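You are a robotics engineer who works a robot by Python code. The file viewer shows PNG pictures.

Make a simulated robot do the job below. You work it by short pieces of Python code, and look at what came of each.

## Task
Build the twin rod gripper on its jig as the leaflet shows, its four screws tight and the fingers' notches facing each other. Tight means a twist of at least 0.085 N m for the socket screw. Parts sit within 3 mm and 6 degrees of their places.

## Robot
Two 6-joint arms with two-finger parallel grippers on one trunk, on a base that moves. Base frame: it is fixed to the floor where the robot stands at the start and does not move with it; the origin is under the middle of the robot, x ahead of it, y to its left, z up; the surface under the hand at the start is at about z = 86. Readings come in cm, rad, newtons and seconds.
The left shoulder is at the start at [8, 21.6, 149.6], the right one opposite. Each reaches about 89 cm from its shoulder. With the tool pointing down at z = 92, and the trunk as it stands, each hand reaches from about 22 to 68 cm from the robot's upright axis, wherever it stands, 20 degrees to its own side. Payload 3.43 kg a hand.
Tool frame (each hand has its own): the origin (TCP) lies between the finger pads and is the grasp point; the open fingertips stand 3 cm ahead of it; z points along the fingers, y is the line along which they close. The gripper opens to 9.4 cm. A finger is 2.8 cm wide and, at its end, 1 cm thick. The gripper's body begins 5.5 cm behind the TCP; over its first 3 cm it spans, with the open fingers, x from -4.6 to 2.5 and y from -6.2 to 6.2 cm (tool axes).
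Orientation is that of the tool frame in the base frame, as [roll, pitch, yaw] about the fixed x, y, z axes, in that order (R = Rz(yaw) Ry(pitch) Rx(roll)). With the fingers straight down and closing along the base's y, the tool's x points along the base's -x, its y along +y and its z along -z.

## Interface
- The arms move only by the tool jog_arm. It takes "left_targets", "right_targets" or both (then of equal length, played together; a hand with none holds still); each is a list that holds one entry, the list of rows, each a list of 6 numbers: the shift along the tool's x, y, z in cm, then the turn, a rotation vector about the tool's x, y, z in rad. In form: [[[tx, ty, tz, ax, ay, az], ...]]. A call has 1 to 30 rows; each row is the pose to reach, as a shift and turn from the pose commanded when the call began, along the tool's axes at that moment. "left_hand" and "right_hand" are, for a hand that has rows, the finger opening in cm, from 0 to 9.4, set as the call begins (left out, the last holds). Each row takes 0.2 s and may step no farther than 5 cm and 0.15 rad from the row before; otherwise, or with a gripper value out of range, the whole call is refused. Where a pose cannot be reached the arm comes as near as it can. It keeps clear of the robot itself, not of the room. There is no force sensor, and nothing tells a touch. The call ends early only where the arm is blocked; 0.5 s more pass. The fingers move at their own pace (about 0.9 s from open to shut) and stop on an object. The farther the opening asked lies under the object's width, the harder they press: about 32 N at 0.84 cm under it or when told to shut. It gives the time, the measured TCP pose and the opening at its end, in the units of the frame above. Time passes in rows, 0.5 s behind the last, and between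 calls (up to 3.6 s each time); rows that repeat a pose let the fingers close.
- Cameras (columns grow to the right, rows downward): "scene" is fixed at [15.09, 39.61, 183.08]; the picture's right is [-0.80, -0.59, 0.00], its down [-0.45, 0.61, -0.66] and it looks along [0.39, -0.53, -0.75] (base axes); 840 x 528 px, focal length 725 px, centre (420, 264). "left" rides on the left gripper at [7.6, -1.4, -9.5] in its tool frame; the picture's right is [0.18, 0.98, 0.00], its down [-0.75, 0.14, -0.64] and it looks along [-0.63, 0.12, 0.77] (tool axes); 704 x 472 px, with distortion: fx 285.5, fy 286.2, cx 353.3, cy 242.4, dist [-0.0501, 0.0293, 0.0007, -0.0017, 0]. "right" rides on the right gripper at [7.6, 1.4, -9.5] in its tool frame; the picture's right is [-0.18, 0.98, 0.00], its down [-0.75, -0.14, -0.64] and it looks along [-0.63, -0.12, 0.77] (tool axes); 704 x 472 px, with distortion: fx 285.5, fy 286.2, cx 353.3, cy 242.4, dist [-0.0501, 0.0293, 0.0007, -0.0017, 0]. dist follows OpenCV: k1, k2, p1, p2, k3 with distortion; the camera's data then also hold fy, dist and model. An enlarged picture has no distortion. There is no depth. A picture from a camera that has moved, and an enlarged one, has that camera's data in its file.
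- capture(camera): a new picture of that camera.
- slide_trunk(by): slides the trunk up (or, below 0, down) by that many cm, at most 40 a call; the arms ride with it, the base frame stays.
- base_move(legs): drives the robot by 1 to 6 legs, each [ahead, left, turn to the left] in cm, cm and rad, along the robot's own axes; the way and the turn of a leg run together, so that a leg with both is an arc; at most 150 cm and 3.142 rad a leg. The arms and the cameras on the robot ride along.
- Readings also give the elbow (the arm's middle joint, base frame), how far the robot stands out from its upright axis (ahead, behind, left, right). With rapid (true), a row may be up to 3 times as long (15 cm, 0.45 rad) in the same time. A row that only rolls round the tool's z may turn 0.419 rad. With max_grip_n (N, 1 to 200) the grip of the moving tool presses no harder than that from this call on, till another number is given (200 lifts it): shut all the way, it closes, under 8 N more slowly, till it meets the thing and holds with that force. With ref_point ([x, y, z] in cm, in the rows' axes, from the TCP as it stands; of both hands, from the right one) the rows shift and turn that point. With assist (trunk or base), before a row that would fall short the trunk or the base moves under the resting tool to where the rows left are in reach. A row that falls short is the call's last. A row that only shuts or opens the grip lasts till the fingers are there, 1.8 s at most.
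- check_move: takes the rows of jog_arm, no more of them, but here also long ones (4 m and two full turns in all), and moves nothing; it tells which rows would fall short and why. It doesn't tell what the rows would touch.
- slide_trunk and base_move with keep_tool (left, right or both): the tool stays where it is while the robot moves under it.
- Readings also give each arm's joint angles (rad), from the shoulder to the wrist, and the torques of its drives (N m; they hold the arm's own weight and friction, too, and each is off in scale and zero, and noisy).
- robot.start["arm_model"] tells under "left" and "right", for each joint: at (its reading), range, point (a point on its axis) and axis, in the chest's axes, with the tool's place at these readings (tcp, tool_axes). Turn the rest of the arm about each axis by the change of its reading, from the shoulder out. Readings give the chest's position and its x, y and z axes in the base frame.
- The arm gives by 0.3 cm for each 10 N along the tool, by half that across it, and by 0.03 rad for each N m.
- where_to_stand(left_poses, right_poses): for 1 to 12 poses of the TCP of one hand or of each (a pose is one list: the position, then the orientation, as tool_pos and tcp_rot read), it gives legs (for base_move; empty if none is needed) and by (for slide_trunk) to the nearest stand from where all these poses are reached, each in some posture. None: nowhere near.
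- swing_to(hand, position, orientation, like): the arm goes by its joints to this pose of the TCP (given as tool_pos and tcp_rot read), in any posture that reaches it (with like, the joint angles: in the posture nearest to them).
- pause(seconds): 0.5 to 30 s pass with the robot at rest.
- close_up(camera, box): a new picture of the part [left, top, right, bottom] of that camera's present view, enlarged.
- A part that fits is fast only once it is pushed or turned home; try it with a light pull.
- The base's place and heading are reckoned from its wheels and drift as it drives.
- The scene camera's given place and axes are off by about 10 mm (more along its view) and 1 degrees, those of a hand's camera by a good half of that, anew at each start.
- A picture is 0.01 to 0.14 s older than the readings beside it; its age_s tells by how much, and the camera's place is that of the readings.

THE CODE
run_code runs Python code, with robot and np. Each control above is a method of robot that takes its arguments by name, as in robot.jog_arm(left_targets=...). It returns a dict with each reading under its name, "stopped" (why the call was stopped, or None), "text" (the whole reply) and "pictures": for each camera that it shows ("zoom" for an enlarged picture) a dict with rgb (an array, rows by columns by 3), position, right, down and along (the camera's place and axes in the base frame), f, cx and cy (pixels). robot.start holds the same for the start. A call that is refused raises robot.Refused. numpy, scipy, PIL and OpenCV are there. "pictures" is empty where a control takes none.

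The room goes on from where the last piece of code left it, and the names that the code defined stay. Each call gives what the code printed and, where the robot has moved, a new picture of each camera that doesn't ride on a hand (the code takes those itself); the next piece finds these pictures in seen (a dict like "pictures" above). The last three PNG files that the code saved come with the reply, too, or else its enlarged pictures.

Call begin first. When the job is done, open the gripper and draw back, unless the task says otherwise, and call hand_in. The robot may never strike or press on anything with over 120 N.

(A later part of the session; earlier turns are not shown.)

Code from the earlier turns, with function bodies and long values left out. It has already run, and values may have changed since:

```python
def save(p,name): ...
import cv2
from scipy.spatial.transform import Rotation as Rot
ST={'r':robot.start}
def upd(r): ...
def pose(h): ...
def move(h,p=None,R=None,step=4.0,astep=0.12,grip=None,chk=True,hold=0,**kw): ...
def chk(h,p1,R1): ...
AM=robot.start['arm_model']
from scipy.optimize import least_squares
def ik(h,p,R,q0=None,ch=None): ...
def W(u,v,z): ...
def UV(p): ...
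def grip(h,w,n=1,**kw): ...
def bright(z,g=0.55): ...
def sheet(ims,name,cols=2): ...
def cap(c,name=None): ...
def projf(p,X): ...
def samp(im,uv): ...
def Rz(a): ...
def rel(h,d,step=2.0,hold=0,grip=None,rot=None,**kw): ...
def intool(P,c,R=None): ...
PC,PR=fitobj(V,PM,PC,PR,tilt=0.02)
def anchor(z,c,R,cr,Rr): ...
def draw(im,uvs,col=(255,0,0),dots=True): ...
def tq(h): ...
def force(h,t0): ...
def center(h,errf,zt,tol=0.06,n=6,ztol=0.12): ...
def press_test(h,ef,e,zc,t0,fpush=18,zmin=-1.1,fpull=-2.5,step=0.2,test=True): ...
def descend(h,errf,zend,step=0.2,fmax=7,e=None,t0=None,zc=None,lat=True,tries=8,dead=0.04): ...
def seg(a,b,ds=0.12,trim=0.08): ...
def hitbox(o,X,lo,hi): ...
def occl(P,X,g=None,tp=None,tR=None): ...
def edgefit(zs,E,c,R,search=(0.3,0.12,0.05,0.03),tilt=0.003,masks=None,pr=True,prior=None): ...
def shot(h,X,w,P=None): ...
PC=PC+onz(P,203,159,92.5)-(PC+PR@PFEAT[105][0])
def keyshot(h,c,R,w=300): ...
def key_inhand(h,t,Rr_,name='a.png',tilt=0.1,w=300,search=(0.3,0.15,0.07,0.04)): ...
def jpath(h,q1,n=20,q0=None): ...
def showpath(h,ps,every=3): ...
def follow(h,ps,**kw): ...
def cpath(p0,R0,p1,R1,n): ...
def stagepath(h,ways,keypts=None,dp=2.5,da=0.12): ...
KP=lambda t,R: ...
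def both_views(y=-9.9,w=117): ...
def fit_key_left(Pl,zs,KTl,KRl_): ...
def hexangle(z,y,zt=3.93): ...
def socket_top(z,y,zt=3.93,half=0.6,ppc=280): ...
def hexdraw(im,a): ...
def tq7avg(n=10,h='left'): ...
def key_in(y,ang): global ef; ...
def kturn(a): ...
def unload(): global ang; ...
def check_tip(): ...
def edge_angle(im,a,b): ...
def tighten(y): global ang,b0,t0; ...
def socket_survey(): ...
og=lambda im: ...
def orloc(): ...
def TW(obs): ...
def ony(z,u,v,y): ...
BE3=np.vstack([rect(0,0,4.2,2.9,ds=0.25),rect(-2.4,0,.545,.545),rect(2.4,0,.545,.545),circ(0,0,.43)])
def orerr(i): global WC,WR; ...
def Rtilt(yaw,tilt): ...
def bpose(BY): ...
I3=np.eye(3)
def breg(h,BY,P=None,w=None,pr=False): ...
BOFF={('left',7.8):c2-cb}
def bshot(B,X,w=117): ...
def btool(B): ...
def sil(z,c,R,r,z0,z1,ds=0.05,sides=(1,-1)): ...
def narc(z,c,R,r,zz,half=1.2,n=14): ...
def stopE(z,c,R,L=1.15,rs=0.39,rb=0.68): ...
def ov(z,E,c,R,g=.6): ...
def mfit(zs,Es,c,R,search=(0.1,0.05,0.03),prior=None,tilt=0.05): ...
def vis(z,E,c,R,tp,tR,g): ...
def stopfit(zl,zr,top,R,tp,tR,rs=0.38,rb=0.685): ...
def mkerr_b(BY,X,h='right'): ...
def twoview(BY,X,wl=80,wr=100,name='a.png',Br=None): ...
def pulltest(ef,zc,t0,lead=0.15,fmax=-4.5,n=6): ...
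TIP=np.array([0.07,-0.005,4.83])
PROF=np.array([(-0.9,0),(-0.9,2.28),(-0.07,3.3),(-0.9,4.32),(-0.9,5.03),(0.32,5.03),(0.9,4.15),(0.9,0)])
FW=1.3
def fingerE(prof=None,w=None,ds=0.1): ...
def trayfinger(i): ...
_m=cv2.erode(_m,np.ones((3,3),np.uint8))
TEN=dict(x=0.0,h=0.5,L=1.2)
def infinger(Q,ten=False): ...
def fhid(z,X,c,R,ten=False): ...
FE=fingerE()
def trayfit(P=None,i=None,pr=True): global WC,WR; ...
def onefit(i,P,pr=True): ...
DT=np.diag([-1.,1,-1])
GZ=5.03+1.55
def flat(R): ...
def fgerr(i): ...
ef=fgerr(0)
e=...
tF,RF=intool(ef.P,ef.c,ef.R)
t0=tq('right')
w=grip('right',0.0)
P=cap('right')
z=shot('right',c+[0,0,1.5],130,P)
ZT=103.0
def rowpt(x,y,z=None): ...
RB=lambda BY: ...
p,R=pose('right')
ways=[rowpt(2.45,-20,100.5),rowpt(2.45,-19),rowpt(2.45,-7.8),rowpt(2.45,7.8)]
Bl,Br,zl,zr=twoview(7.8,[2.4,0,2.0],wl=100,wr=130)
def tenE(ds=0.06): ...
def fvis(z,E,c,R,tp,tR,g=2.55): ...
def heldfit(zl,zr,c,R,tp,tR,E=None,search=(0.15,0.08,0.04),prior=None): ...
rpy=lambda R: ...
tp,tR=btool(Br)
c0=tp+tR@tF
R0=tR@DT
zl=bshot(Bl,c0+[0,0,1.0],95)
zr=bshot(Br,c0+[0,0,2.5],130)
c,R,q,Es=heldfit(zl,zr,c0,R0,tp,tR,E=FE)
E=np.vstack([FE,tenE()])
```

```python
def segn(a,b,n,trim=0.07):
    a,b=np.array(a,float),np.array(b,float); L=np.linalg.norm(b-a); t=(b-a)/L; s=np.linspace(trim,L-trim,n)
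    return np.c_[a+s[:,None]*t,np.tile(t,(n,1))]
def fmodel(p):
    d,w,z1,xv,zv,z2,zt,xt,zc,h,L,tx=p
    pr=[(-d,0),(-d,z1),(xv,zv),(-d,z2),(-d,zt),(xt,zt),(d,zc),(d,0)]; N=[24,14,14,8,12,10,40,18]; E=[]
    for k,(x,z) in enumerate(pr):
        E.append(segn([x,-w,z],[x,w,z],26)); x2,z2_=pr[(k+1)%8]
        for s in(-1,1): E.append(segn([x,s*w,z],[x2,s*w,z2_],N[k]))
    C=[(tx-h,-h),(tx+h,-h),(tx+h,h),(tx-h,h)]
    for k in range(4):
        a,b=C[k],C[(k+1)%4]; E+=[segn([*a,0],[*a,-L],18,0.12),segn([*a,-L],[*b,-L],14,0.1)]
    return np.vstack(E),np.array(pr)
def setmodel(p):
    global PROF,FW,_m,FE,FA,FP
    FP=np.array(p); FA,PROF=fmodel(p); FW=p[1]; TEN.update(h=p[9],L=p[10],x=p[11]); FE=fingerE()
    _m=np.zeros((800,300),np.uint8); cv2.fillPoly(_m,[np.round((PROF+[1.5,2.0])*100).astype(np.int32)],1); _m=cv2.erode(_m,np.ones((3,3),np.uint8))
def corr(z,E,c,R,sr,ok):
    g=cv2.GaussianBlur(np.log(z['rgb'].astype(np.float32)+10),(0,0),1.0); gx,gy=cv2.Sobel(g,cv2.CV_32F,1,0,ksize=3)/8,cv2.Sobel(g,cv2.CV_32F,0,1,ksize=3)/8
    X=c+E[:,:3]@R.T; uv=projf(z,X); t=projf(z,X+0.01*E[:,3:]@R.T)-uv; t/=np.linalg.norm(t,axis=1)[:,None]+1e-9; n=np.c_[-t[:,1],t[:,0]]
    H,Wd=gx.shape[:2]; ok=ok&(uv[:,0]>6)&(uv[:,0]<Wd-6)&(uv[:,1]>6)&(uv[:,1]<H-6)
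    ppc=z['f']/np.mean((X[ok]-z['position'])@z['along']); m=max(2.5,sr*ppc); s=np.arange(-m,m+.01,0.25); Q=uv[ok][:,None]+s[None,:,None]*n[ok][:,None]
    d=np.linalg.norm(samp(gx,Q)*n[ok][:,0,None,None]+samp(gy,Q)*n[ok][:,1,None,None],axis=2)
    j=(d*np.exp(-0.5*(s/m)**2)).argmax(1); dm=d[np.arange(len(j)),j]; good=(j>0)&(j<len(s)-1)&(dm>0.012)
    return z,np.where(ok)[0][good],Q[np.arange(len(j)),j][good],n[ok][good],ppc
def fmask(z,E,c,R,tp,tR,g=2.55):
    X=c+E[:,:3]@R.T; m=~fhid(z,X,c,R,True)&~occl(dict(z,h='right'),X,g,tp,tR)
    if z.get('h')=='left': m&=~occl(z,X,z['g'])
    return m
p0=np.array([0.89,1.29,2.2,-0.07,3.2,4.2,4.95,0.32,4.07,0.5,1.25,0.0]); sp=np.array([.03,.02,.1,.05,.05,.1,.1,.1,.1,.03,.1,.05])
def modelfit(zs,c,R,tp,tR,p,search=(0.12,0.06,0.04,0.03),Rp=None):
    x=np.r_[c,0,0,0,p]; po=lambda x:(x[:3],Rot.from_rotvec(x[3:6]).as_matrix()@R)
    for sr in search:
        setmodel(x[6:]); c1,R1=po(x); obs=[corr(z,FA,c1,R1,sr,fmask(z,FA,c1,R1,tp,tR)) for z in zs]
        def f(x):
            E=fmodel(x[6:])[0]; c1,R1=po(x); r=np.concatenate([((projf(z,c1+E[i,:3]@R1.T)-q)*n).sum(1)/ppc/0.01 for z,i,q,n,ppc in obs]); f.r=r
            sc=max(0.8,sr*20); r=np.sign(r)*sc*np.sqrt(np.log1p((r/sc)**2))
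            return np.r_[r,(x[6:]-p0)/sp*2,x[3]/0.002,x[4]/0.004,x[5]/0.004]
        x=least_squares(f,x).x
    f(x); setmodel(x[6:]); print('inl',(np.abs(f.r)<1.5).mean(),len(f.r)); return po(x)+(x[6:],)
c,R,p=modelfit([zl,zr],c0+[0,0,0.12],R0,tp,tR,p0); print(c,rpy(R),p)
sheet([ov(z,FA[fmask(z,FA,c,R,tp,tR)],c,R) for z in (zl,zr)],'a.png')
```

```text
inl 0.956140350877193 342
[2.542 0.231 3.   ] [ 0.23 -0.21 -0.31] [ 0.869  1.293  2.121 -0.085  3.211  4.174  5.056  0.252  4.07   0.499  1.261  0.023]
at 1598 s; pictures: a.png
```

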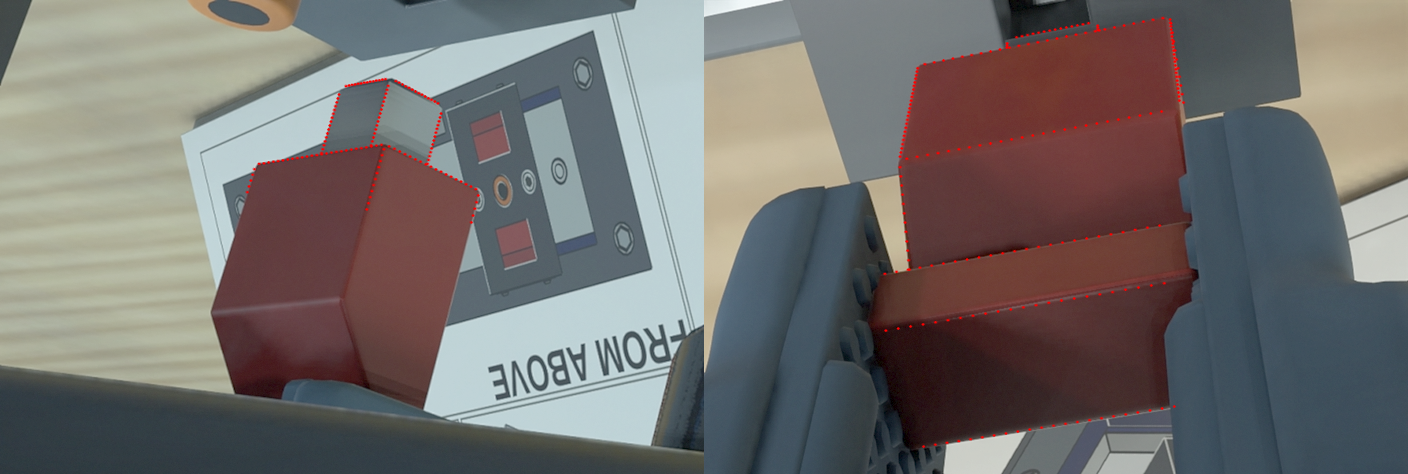

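```python
def heldstereo(BY,tF,RF,name='a.png',search=(0.08,0.05,0.03),Br=None,upd=True):
    global TIP
    Bl=breg('left',BY); Br=Br or breg('right',BY); tp,tR=btool(Br); c=tp+tR@tF; R0=tR@RF
    zl=bshot(Bl,c+[0,0,0.2],90); zr=bshot(Br,c+[0,0,2.0],130); zs=[zl,zr]; x=np.r_[c,0,0,0]; po=lambda x:(x[:3],Rot.from_rotvec(x[3:6]).as_matrix()@R0)
    for sr in search:
        c1,R1=po(x); above=(c1+FA[:,:3]@R1.T)[:,2]>0.1
        obs=[corr(z,FA,c1,R1,sr,fmask(z,FA,c1,R1,tp,tR)&above&~sceneocc(z,c1+FA[:,:3]@R1.T,BY)) for z in zs]
        def f(x):
            c1,R1=po(x); r=np.concatenate([((projf(z,c1+FA[i,:3]@R1.T)-q)*n).sum(1)/ppc/0.01 for z,i,q,n,ppc in obs]); f.r=r
            sc=max(0.8,sr*20); r=np.sign(r)*sc*np.sqrt(np.log1p((r/sc)**2))
            return np.r_[r,x[3]/0.003,x[4]/0.008,x[5]/0.004]
        x=least_squares(f,x).x
    f(x); c,R=po(x); tip=c+R@np.array([TEN['x'],0,-TEN['L']])
    print('stereo tip',tip,'rpy',rpy(R),'inl %.2f'%(np.abs(f.r)<1.5).mean(),[len(o[1]) for o in obs],'Bq %.2f %.2f'%(Bl['q'],Br['q']),'tool tip',tR.T@(tip-tp))
    sheet([draw(ov(z,FA[o[1]],c,R),[projf(z,BE3[:,:3])[np.abs(np.abs(BE3[:,0])-2.4)+np.abs(BE3[:,1])<1.2][::2]],(0,255,0)) for z,o in zip(zs,obs)],name)
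    if upd: TIP=tR.T@(tip-tp)
    return tR.T@(c-tp),tR.T@R,R
INST=[]  # installed fingers: (BY,x)
def instpose(BY0,BY,x): return np.array([x,BY-BY0,0.]),(I3 if x>0 else Rz(np.pi))
def sceneocc(z,X,BY):
    o=z['position']; m=hitbox(o,X,np.array([-.68,-.68,0]),np.array([.68,.68,1.6]))
    for s in(-1,1): m|=hitbox(o,X,np.array([-.48,2.1*s-.48,0]),np.array([.48,2.1*s+.48,0.6]))
    for by,x in INST: m|=fhid(z,X,*instpose(BY,by,x))
    return m
tF=tR.T@(c-tp); RF=tR.T@R; TIP=tF+RF@np.array([TEN['x'],0,-TEN['L']]); print(tF,TIP)
ef=mkerr_b(7.8,[2.4,0,0]); e=center('right',ef,0.35,tol=0.07,n=4)
tF,RF,R=heldstereo(7.8,tF,RF)
```

```text
[0.04  0.009 6.338] [0.014 0.01  7.599]
  off [0.181 0.228 1.733]
  off [-0.021  0.043  0.193]
  off [-0.003  0.061  0.35 ]
stereo tip [2.391 0.066 0.377] rpy [ 0.25 -0.2  -0.38] inl 0.86 [193, 203] Bq 0.68 0.68 tool tip [0.017 0.017 7.569]
at 1599 s; pictures: scene, a.png
```

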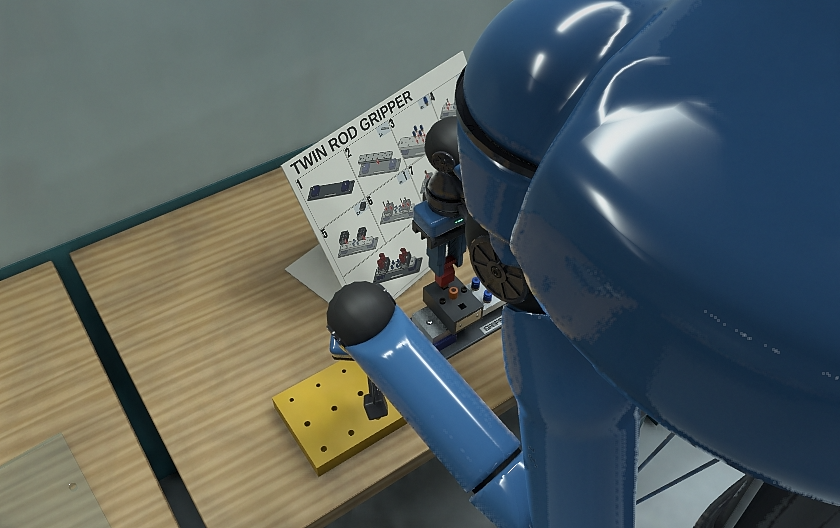

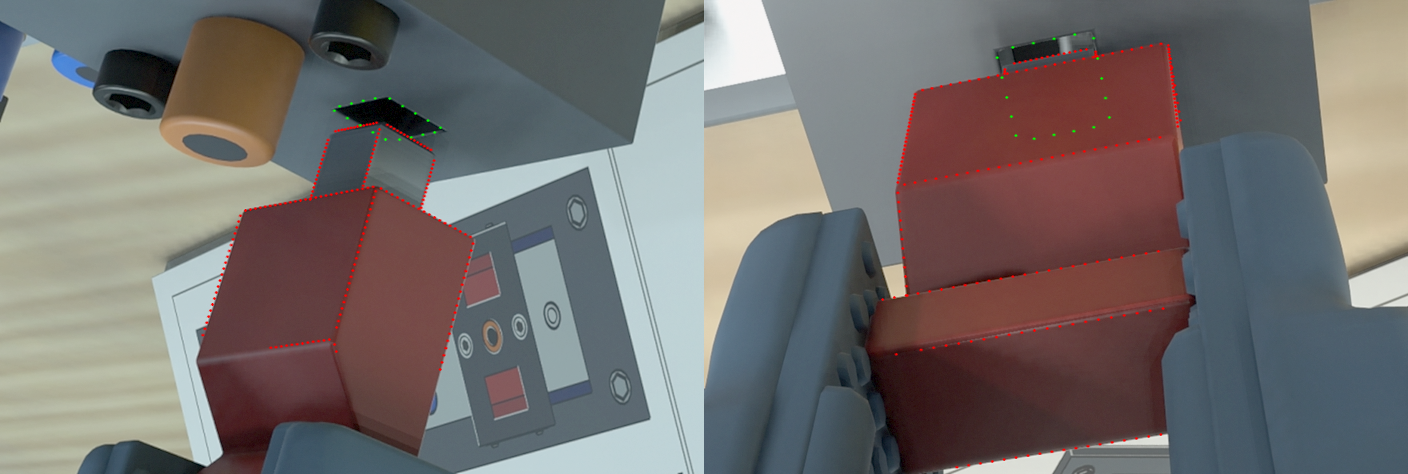

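```python
e,zc,t0=descend('right',ef,0.12,step=0.13,dead=0.03)
if np.abs(e[:2]).max()>0.045:
    e=center('right',ef,0.12,tol=0.05,n=4,ztol=0.1); zc=e[2]; t0=tq('right')
e,zc,t0=descend('right',ef,-0.6,step=0.14,e=e,zc=zc,t0=t0,dead=0.03,fmax=5)
_=heldstereo(7.8,tF,RF,upd=False)
```

```text
cmd 0.25 [ 0.03  -0.066  0.24 ] lag -0.01 F [0.1 0.6 0.7]
   (block fit weak 0.59 n 96)
  cmd 0.12 [-0.109 -0.094  0.058] lag -0.06 F [0.4 0.2 0.2]
  cmd 0.12 [-0.018  0.142  0.12 ] lag -0.00 F [0.1 0.2 1.2]
  off [-0.017  0.14   0.122]
  off [0.017 0.002 0.141]
  cmd 0.00 [ 0.043  0.016 -0.003] lag -0.00 F [-0.3 -0.1  1.6]
  cmd -0.14 [ 0.036  0.024 -0.145] lag -0.01 F [-0.3 -0.   1.2]
  cmd -0.28 [ 0.036  0.034 -0.369] lag -0.09 F [-0.9  0.1  1.6]
  cmd -0.42 [ 0.022  0.006 -0.427] lag -0.01 F [-0.5 -0.5  0.8]
  cmd -0.56 [ 0.038  0.014 -0.535] lag 0.02 F [-0.8 -0.3  1.3]
   (block fit weak 0.60 n 97)
  cmd -0.60 [ 0.014  0.009 -0.589] lag 0.01 F [-0.5  1.8  1.3]
stereo tip [ 2.416  0.003 -0.603] rpy [ 0.33 -0.24 -0.3 ] inl 0.93 [163, 182] Bq 0.58 0.60 tool tip [0.018 0.012 7.589]
at 1605 s; pictures: scene, a.png
```

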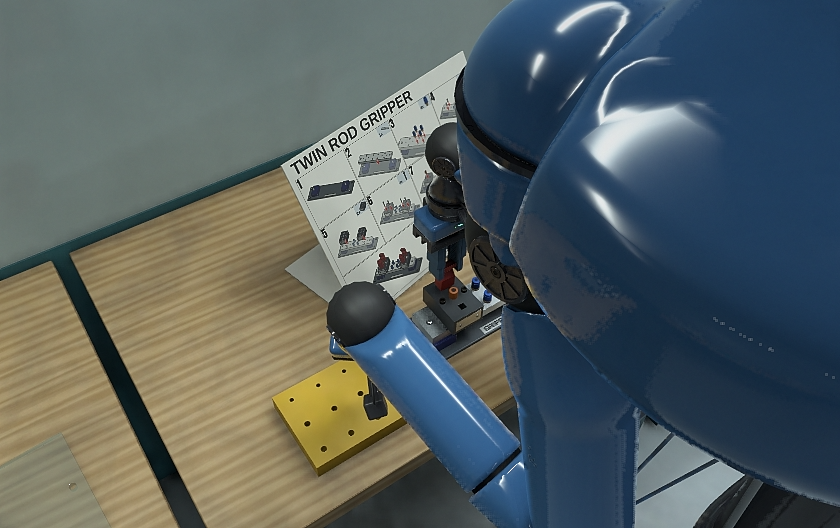

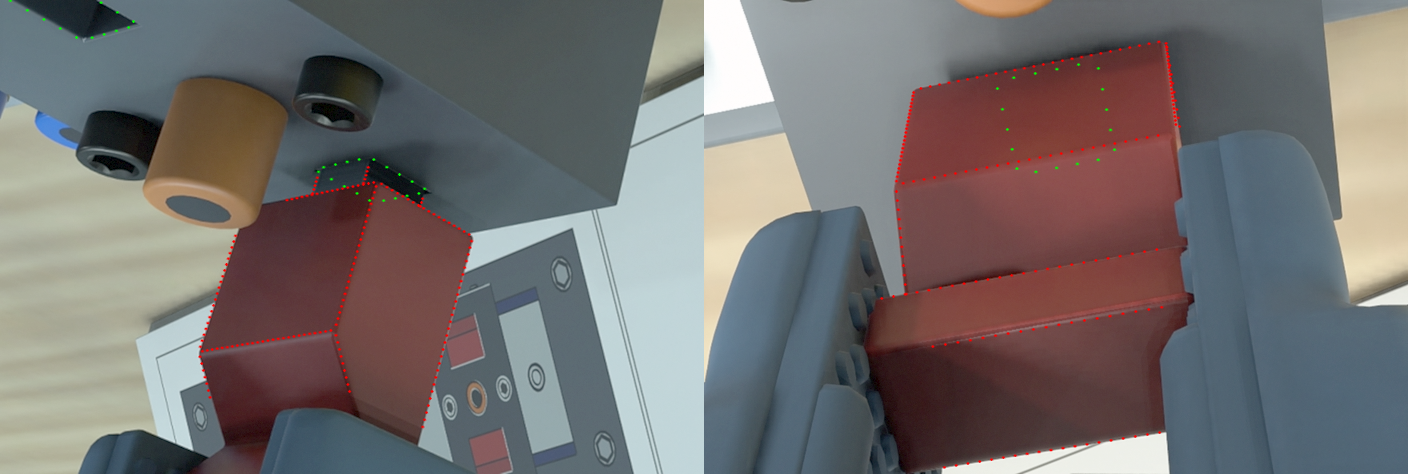

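```python
HELD=None
def breg(h,BY,P=None,w=None,pr=False):
    P=P or cap(h); cb,Rb=bpose(BY); w=w or (170 if h=='left' else 240)
    cb=cb+BOFF.get((h,BY),np.zeros(3)); z=shot(h,cb,w,P); za=anchor(z,cb,Rb,np.zeros(3),I3)
    m=~sceneocc(za,BE3[:,:3]+[0,0,0.01],BY)
    if HELD is not None:
        p,Rr=pose('right'); c0,R0=bpose(BY); c0=c0+BOFF.get(('right',BY),np.zeros(3))
        cf=R0.T@(p+Rr@HELD[0]-c0); Rf=R0.T@Rr@HELD[1]
        for d in ([0,0,0],[0.15,0,0],[-0.15,0,0],[0,0.15,0],[0,-0.15,0]): m&=~fhid(za,BE3[:,:3]+[0,0,0.01],cf+d,Rf,True)
    c,R,q,n=edgefit([z],BE3[m],cb,Rb,search=(0.35,0.15,0.07,0.03),tilt=0.004 if h=='left' else 0.002,pr=pr)
    if q>0.6 and n>40: BOFF[h,BY]=c-bpose(BY)[0]
    return dict(P=P,c=c,R=R,q=q,n=n,z=z,h=h,m=m)
HELD=(tF,RF)
print(ef(),ef.B['q'],ef.B['n'])
e,zc,t0=descend('right',ef,-1.0,step=0.2,e=e,zc=zc,t0=t0,dead=0.05,fmax=5)
held,e,zc=press_test('right',ef,e,zc,t0,fpush=15,zmin=-2.05,fpull=-3.0,step=0.15)
_=heldstereo(7.8,tF,RF,upd=False)
```

```text
[ 0.012  0.005 -0.596] 0.9325842696629213 83
  cmd -0.80 [-0.012  0.003 -0.829] lag -0.03 F [-0.3  0.6  1.1]
  cmd -1.00 [-0.012  0.006 -0.988] lag 0.01 F [1.1 0.5 2.9]
  push -1.15 [-0.015  0.006 -1.161] F [-0.  -0.4  2.3]
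  push -1.30 [ 0.026  0.047 -1.173] F [0.4 1.8 5.8]
  push -1.45 [ 0.028  0.048 -1.174] F [0.3 2.4 8.4]
  push -1.60 [ 0.029  0.048 -1.169] F [-0.3 -1.7 10.7]
  push -1.75 [ 0.03  0.05 -1.17] F [-1.   0.2 16.5]
  pull -1.29 [ 0.03   0.045 -1.168] F [ 1.3 -0.5  6.3]
  pull -1.20 [ 0.028  0.05  -1.17 ] F [ 0.4  0.7 -2.1]
  pull -1.11 [ 0.029  0.049 -1.171] F [-0.8  0.4  0.2]
  pull -1.02 [ 0.026  0.046 -1.169] F [-0.2  2.3 -7.1]
  rest [ 0.029  0.048 -1.166] [-0.4  2.1  0.5]
HELD True
stereo tip [ 2.423  0.034 -1.155] rpy [ 0.17 -0.27 -0.17] inl 0.90 [120, 151] Bq 0.74 0.93 tool tip [0.022 0.004 7.558]
at 1612 s; pictures: scene, a.png
```

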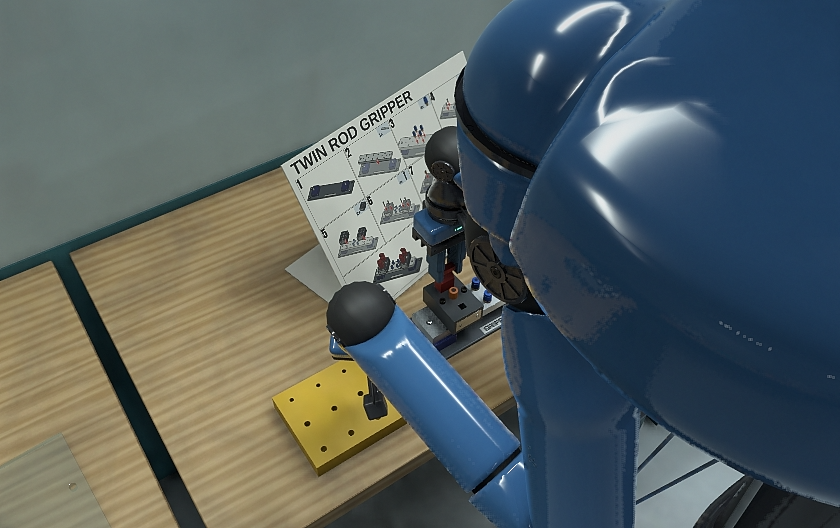

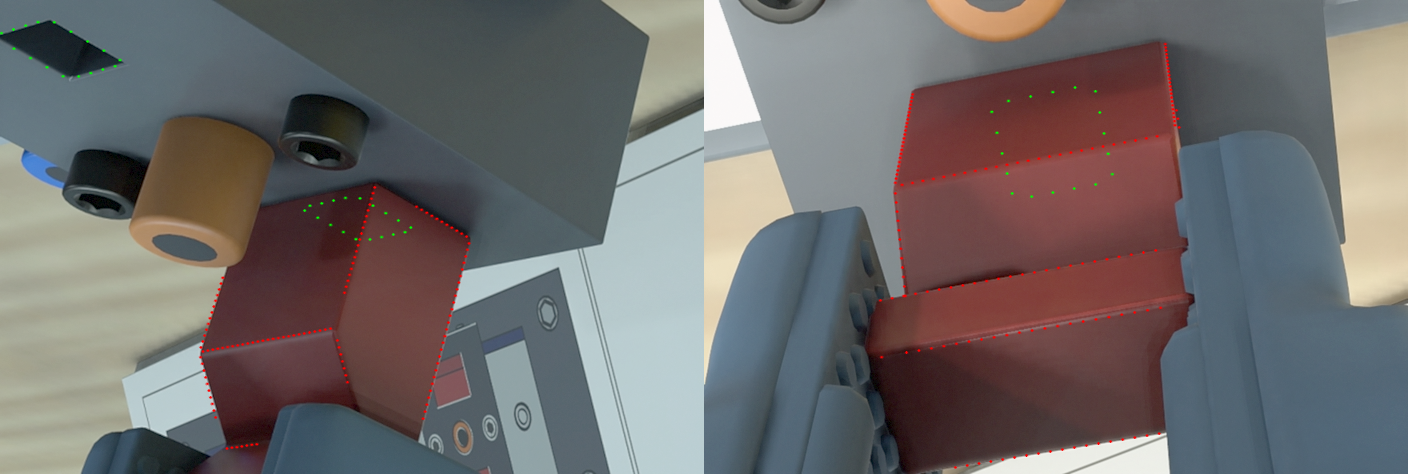

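```python
held,e,zc=press_test('right',ef,e,zc,t0,fpush=20,zmin=-2.05,step=0.15,test=False)
Bl=breg('left',7.8); zl=bshot(Bl,[2.4,0.9,0.2],45); Br=breg('right',7.8); zr=bshot(Br,[1.5,0,0.1],60)
L=np.vstack([seg([1.51,-1.29,0],[1.51,1.29,0],0.2),seg([1.51,1.29,0],[3.29,1.29,0],0.2)])
sheet([bright(zl,.45),bright(zr,.45),ov(zl,L,np.array([0.02,0.035,0]),I3,.45),ov(zr,L,np.array([0.02,0.035,0]),I3,.45)],'a.png')
```

```text
push -1.42 [ 0.029  0.05  -1.175] F [-0.8  1.6  6.3]
  push -1.57 [ 0.028  0.048 -1.175] F [ 1.4 -3.2 12.7]
  push -1.72 [ 0.028  0.051 -1.168] F [-1.9 -0.9 15.2]
  push -1.87 [ 0.03   0.049 -1.165] F [ 1.8 -2.7 21.2]
HELD None
at 1615 s; pictures: scene, a.png
```

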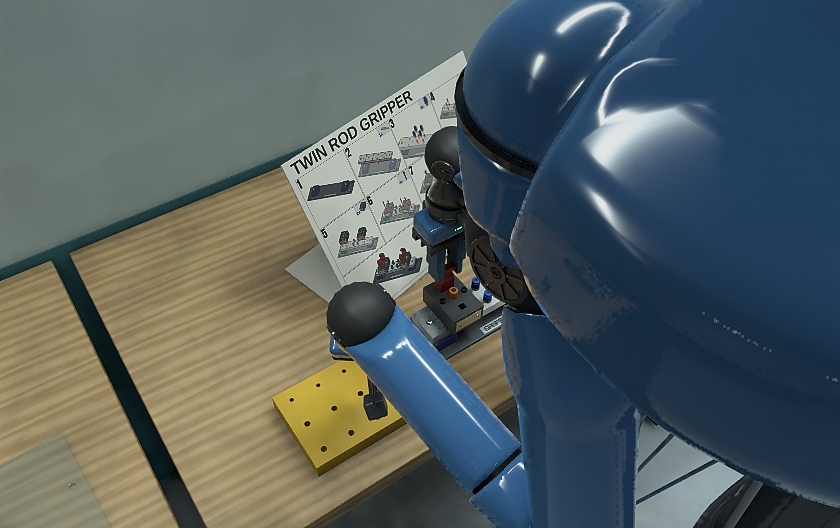

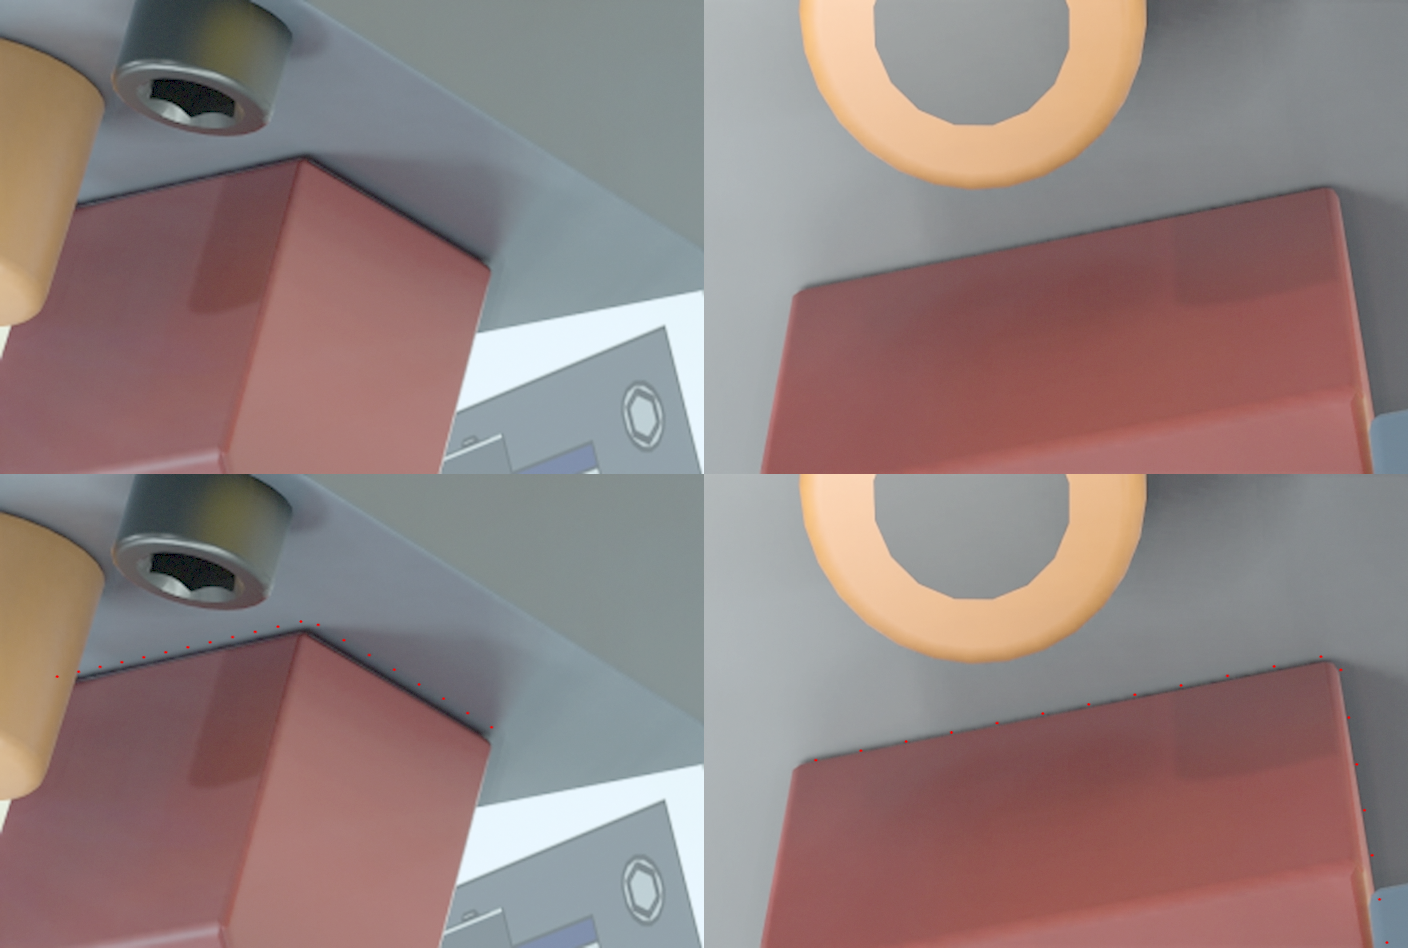

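```python
def release(BY,x):
    global HELD
    rel('right',[0,0,0.1]); grip('right',3.5); HELD=None; INST.append((BY,x))
    p,R=pose('right'); r=move('right',np.r_[p[:2],102.7],R,step=1); print(UV(pose('right')[0]),r['stopped'])
release(7.8,2.4); LEFT=[1,2,3]
Bl,Br,zl,zr=twoview(7.8,[2.0,0,2.0],wl=130,wr=170,name='b.png')
for wpt in (rowpt(2.45,-7.8,102.7),rowpt(2.45,-20,101.5)): move('right',wpt,RB(7.8),step=4)
def tofinger(i,flip=False):
    c,R=trayfinger(i); RG=flat(R)@DT if not flip else flat(R)@Rz(np.pi)@DT
    move('right',c+[0,0,GZ+4.0],RG,grip=3.3,hold=2)
    ef=fgerr(i); e=center('right',ef,2.0,tol=0.1); print('yaw',ef.yaw); sheet([trayfit.im,onefit.im],'a.png'); return ef,e
GZ=6.45
ef,e=tofinger(1)
```

```text
[ 60.274  -5.451 102.66 ] None
  off [0.126 0.309 4.123]
  off [ 0.051 -0.226  1.971]
  off [ 0.108 -0.14   2.08 ]
  off [ 0.097 -0.006  2.058]
yaw 0.37185732191423587
at 1624 s; pictures: scene, b.png, a.png
```

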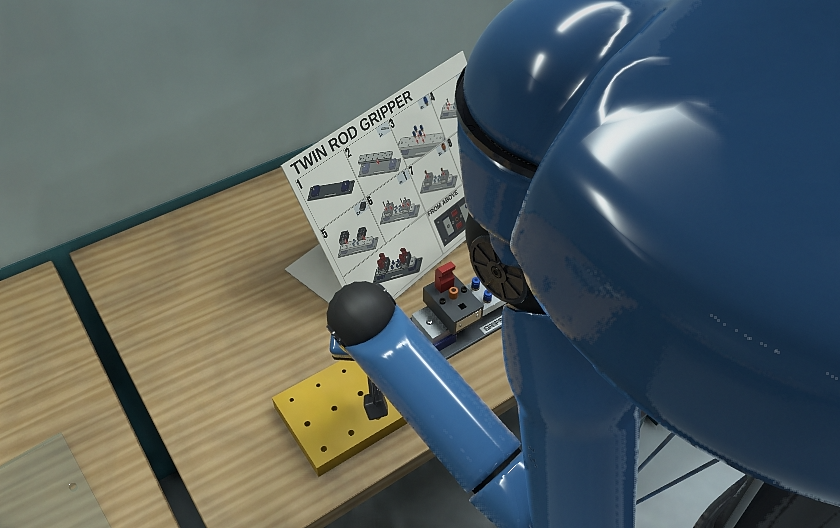

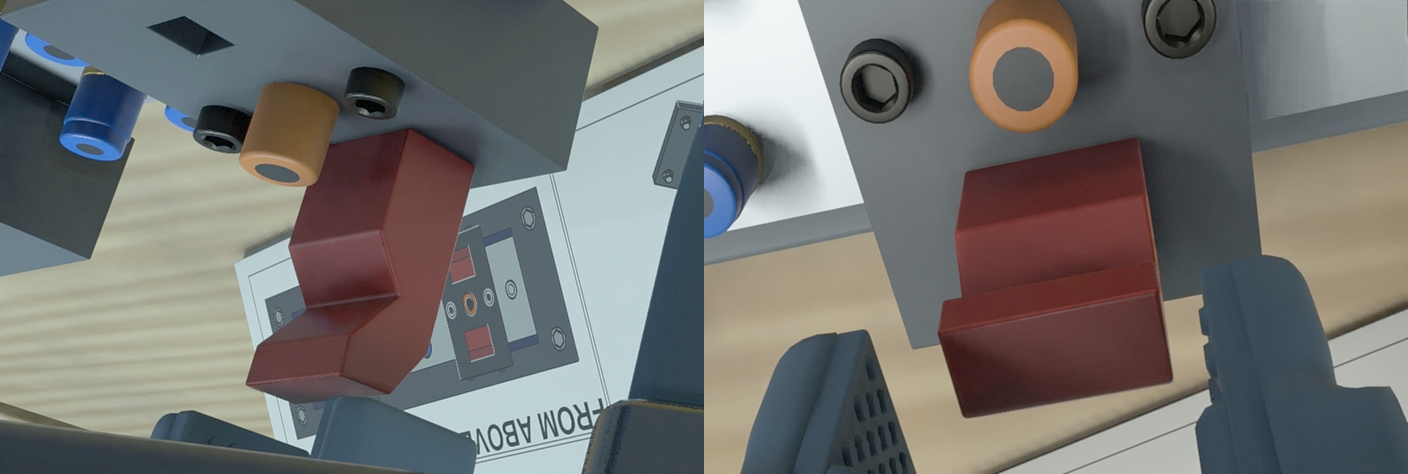

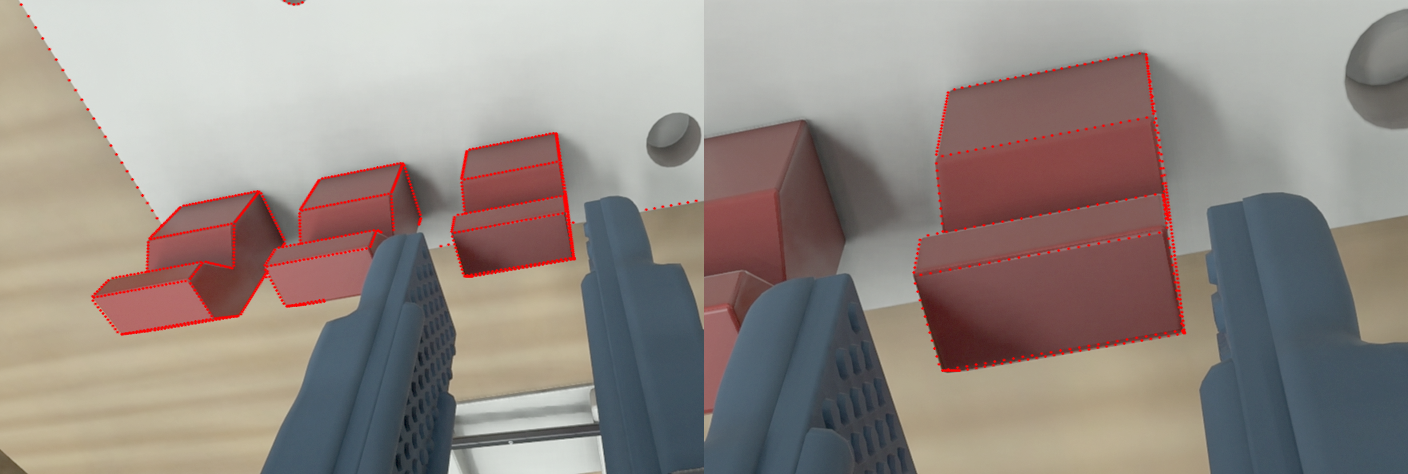

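```python
def pickfinger(i,ef,e):
    global tF,RF,HELD,TIP
    t0=tq('right'); rel('right',W(-0.5*e[0],-0.5*e[1],-e[2]),step=0.6,hold=2); e=ef(); print(e,ef.yaw,force('right',t0).round(1))
    if abs(e[1])>0.07 or abs(e[0])>0.12 or abs(e[2])>0.14: e=center('right',ef,0.0,tol=0.08,n=3,ztol=0.14)
    tF,RF=intool(ef.P,ef.c,ef.R); print(tF)
    t0=tq('right'); w=grip('right',0.0); print(w,force('right',t0).round(1)); assert 2.3<w<2.7
    for d in (0.4,0.6,0.8):
        rel('right',[0,0,d],step=0.3); print(force('right',t0).round(1))
    rel('right',[0,0,1.5],step=1,hold=2); LEFT.remove(i)
    RF=DT.copy() if RF[0,0]<0 else DT@Rz(np.pi); tF=np.array([tF[0],0.005,tF[2]]); HELD=(tF,RF); TIP=tF+RF@np.array([TEN['x'],0,-TEN['L']])
    P=cap('right'); c=P['tp']+P['tR']@tF; R=P['tR']@RF
    z=shot('right',c+[0,0,2],130,P); sheet([bright(z,.6),ov(z,fvis(z,FA,c,R,P['tp'],P['tR']),c,R)],'b.png')
pickfinger(1,ef,e)
p,R=pose('right'); move('right',np.r_[p[:2],100.6],R)
for wpt in [rowpt(2.4,-20,101.5),rowpt(2.4,-18),rowpt(2.36,-7.8)]:
    c=chk('right',wpt,RB(-7.8))
    if 'every row' not in c['text']: break
    r=move('right',wpt,RB(-7.8),step=3); print(UV(pose('right')[0]),r['stopped'])
```

```text
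[ 0.097 -0.073  0.006] 0.836674060057335 [ 0.  -0.3 -1.4]
  off [ 0.093 -0.074  0.016]
  off [ 0.016 -0.007  0.012]
[0.034 0.023 6.461]
2.46 [-0.1 -0.  -0.2]
[ 0.7 -0.5 -0.5]
[ 0.3  0.  -0.1]
[-0.1  0.  -2. ]
every row is in reach
[ 59.448 -33.036 101.23 ] None
every row is in reach
[ 59.72  -31.413 102.88 ] None
right hand would fall short: row 1, 2, 3 (row 1: joint 5 at its end (1 is at the shoulder); short by 1.2 cm and 0.0 rad; no clear posture reaches the last pose from here; it does with the base -7.1 cm ahead and 7.1 to the left; it does with the tool turned by [0.244, -0.087, 0.0] rad about the base axes; with assist the robot looks for a place from which the rows are in reach)
at 1633 s; pictures: scene, b.png
```

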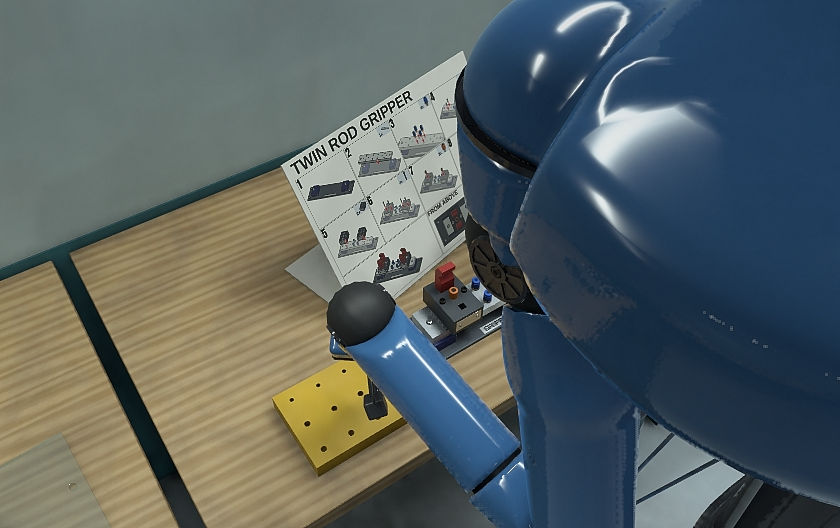

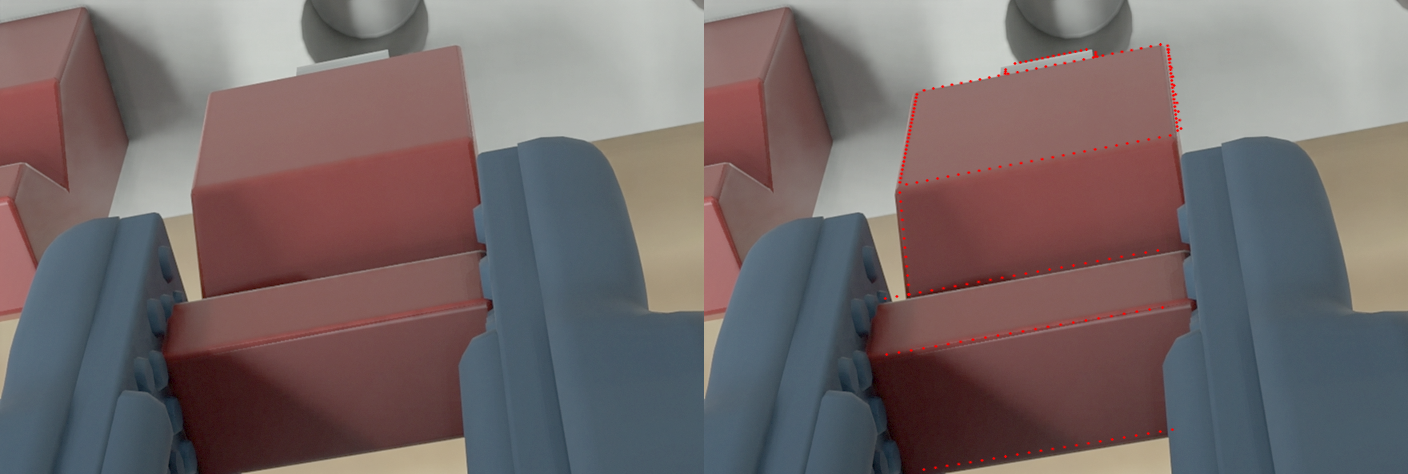

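```python
r=ST['r']
print(r['trunk travel left (down, up)'], r['right_joint angles'], r['chest position'])
rgs=np.array(AM['right']['range']); print(rgs[5])
AM['right']['range'][5]=[-2.3,2.3]
try:
  for x in (2.4,-2.4):
    for y in (-18,-13,-7.8,0,7.8):
        print(x,y,[round(ik('right',rowpt(x,y,z),RB(-7.8))[0][5],3) for z in (101,102,102.5,103,104)])
finally: AM['right']['range'][5]=list(rgs[5])
```

```text
[-82.3, 1.7] [0.098, 0.049, 0.0, 1.963, 0.002, -2.007, -0.086] [13.5, -10.58, 149.15]
[-2.007  2.007]
2.4 -18 [np.float64(-1.953), np.float64(-1.984), np.float64(-2.0), np.float64(-2.015), np.float64(-2.047)]
2.4 -13 [np.float64(-1.953), np.float64(-1.984), np.float64(-2.0), np.float64(-2.015), np.float64(-2.047)]
2.4 -7.8 [np.float64(-1.95), np.float64(-1.981), np.float64(-1.996), np.float64(-2.012), np.float64(-2.043)]
2.4 0 [np.float64(-1.936), np.float64(-1.966), np.float64(-1.982), np.float64(-1.997), np.float64(-2.027)]
2.4 7.8 [np.float64(-1.905), np.float64(-1.935), np.float64(-1.95), np.float64(-1.965), np.float64(-1.994)]
-2.4 -18 [np.float64(-1.964), np.float64(-1.997), np.float64(-2.013), np.float64(-2.03), np.float64(-2.063)]
-2.4 -13 [np.float64(-1.964), np.float64(-1.997), np.float64(-2.013), np.float64(-2.03), np.float64(-2.063)]
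-2.4 -7.8 [np.float64(-1.964), np.float64(-1.996), np.float64(-2.012), np.float64(-2.029), np.float64(-2.061)]
-2.4 0 [np.float64(-1.958), np.float64(-1.99), np.float64(-2.005), np.float64(-2.021), np.float64(-2.053)]
-2.4 7.8 [np.float64(-1.938), np.float64(-1.968), np.float64(-1.984), np.float64(-1.999), np.float64(-2.029)]
at 1633 s; pictures: none, as the robot has not moved
```

```python
r=robot.slide_trunk(by=1.5); upd(r); print(r['chest position'],r['trunk travel left (down, up)'],UV(pose('right')[0]))
ZT=102.9
for wpt in [rowpt(2.4,-18),rowpt(2.36,-7.8)]:
    c=chk('right',wpt,RB(-7.8))
    if 'every row' not in c['text']: break
    r=move('right',wpt,RB(-7.8),step=3); print(UV(pose('right')[0]),r['stopped'],r['chest position'],r['right_joint angles'][5])
print(UV(pose('left')[0]))
```

```text
[13.65, -10.69, 150.62] [-83.8, 0.2] [ 59.705 -31.302 104.22 ]
every row is in reach
[ 59.518 -31.342 103.07 ] None [13.66, -10.68, 150.61] -1.977
every row is in reach
[ 59.698 -21.021 102.88 ] None [13.68, -10.65, 150.61] -1.965
[ 51.883  13.03  102.72 ]
at 1636 s; pictures: scene
```

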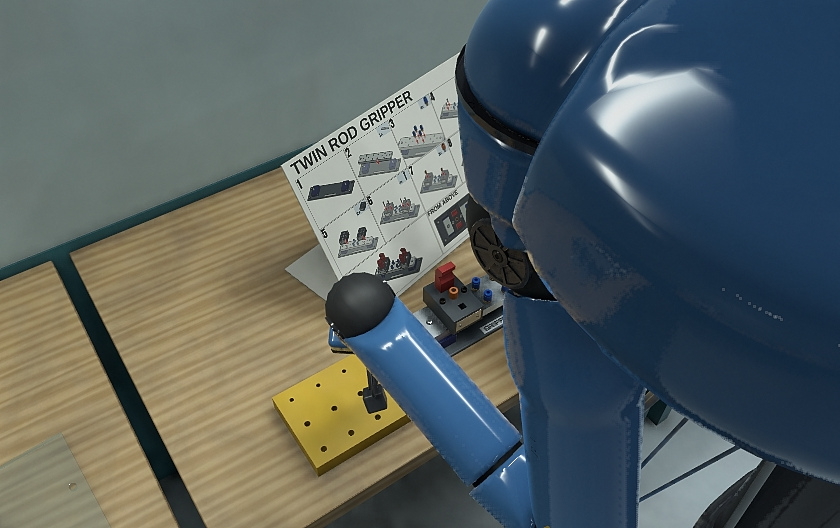

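```python
move('left',W(50,1,102),Rtilt(-45,28),hold=2)
tF,RF,R=heldstereo(-7.8,tF,RF,search=(0.15,0.08,0.05,0.03),name='b.png'); HELD=(tF,RF)
ef=mkerr_b(-7.8,[2.4,0,0]); e=center('right',ef,0.4,tol=0.07,n=4)
tF,RF,R=heldstereo(-7.8,tF,RF); HELD=(tF,RF)
```

```text
stereo tip [2.177 0.002 1.304] rpy [0.02 0.12 0.21] inl 0.90 [178, 203] Bq 0.85 0.90 tool tip [0.067 0.005 7.559]
  off [-0.222  0.005  1.296]
  off [-0.043  0.033  0.484]
stereo tip [2.358 0.033 0.486] rpy [-0.06  0.08  0.26] inl 0.85 [229, 204] Bq 0.79 0.87 tool tip [0.065 0.003 7.56 ]
at 1638 s; pictures: scene, b.png, a.png
```

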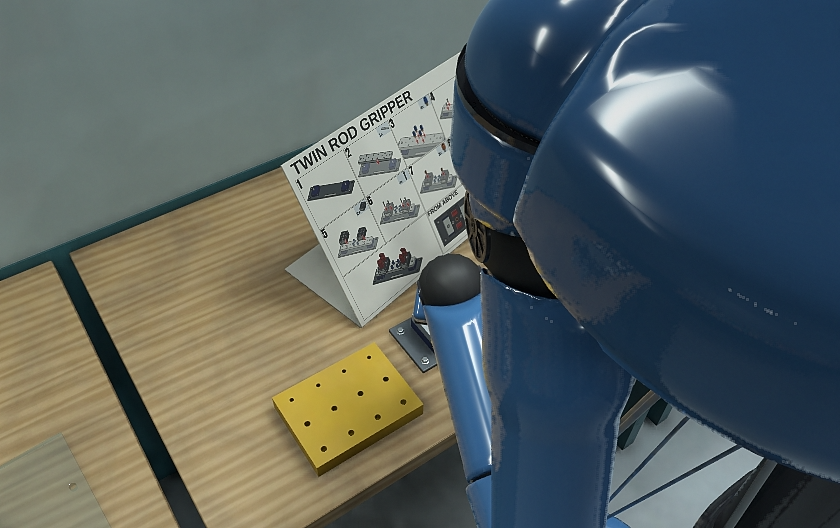

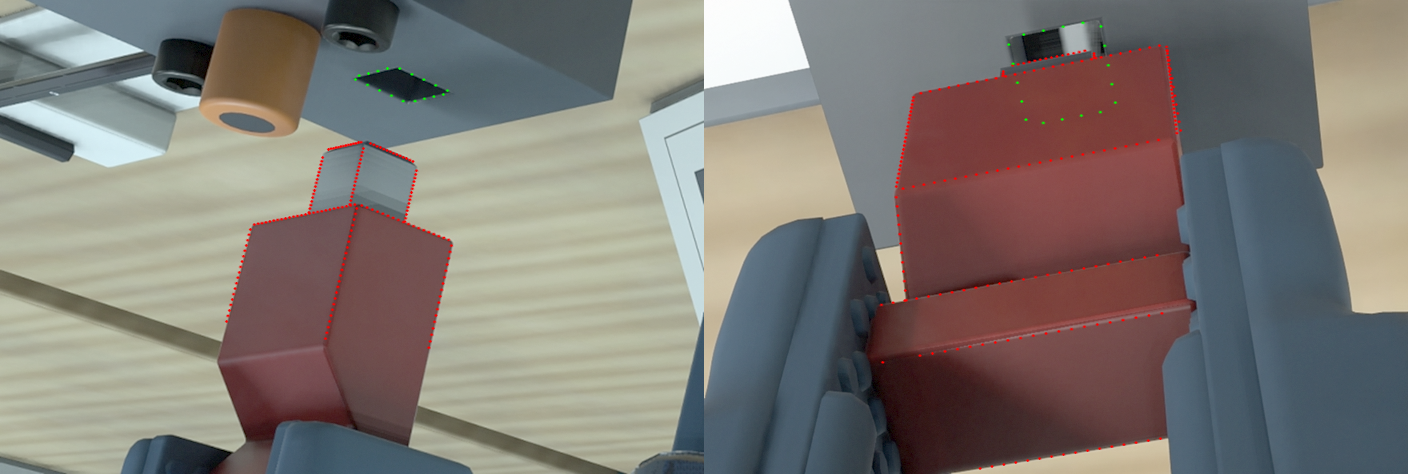

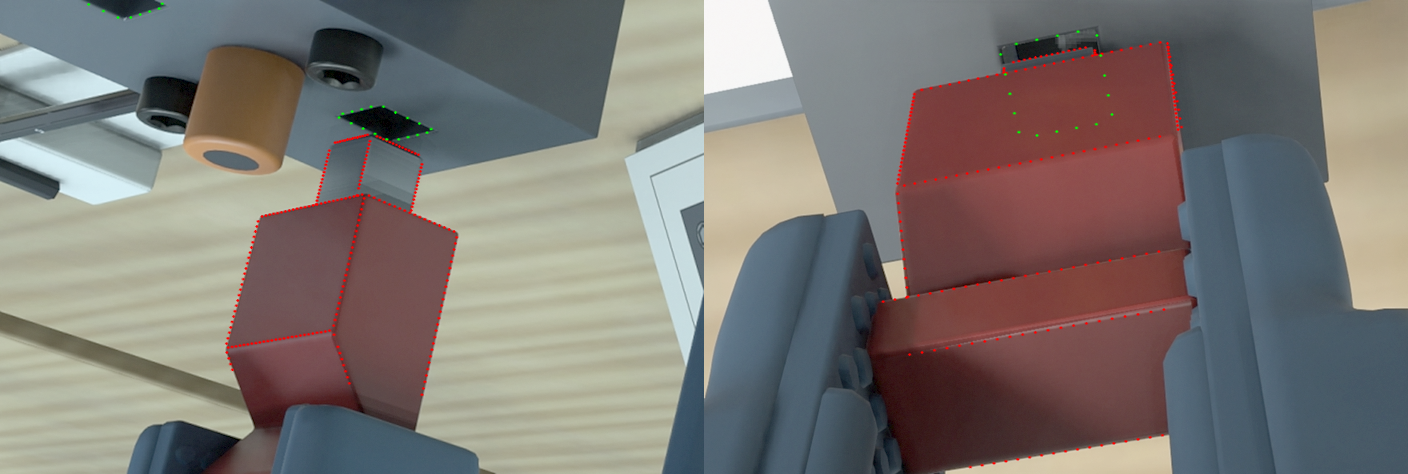

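```python
def insertfinger(BY,ef):
    e,zc,t0=descend('right',ef,0.16,step=0.15,dead=0.045)
    if np.abs(e[:2]).max()>0.05:
        e=center('right',ef,0.16,tol=0.055,n=5,ztol=0.1); zc=e[2]; t0=tq('right')
    e,zc,t0=descend('right',ef,-0.95,step=0.15,e=e,zc=zc,t0=t0,dead=0.04,fmax=5)
    _=heldstereo(BY,tF,RF,upd=False); return e,zc,t0
e,zc,t0=insertfinger(-7.8,ef)
```

```text
cmd 0.33 [0.092 0.054 0.218] lag -0.12 F [-0.9 -0.4  0.3]
  cmd 0.18 [ 0.052 -0.037  0.092] lag -0.09 F [-0.5 -0.2  0.8]
  cmd 0.16 [ 0.05  -0.035  0.084] lag -0.08 F [-0.7 -0.6  1. ]
  cmd 0.01 [-0.019  0.006 -0.098] lag -0.11 F [-1.1  1.   2. ]
  cmd -0.14 [ 0.038  0.055 -0.207] lag -0.07 F [-0.8  0.1  1. ]
  cmd -0.29 [ 0.038  0.04  -0.402] lag -0.11 F [-0.8 -0.5  0. ]
  cmd -0.44 [ 0.017  0.004 -0.555] lag -0.11 F [-0.6  1.3  1.1]
  cmd -0.59 [ 0.035  0.009 -0.633] lag -0.04 F [-1.4  0.   0.9]
  cmd -0.74 [ 0.036  0.006 -0.882] lag -0.14 F [-1.2 -0.2  1.1]
  cmd -0.89 [ 0.037  0.001 -1.045] lag -0.15 F [-0.4 -0.1  0.1]
  cmd -0.95 [ 0.037  0.006 -1.071] lag -0.12 F [-1.  -0.5  1.3]
stereo tip [ 2.444 -0.004 -1.066] rpy [-0.21  0.07 -0.17] inl 0.82 [160, 184] Bq 0.89 1.00 tool tip [ 0.057 -0.008  7.57 ]
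at 1645 s; pictures: scene, a.png
```

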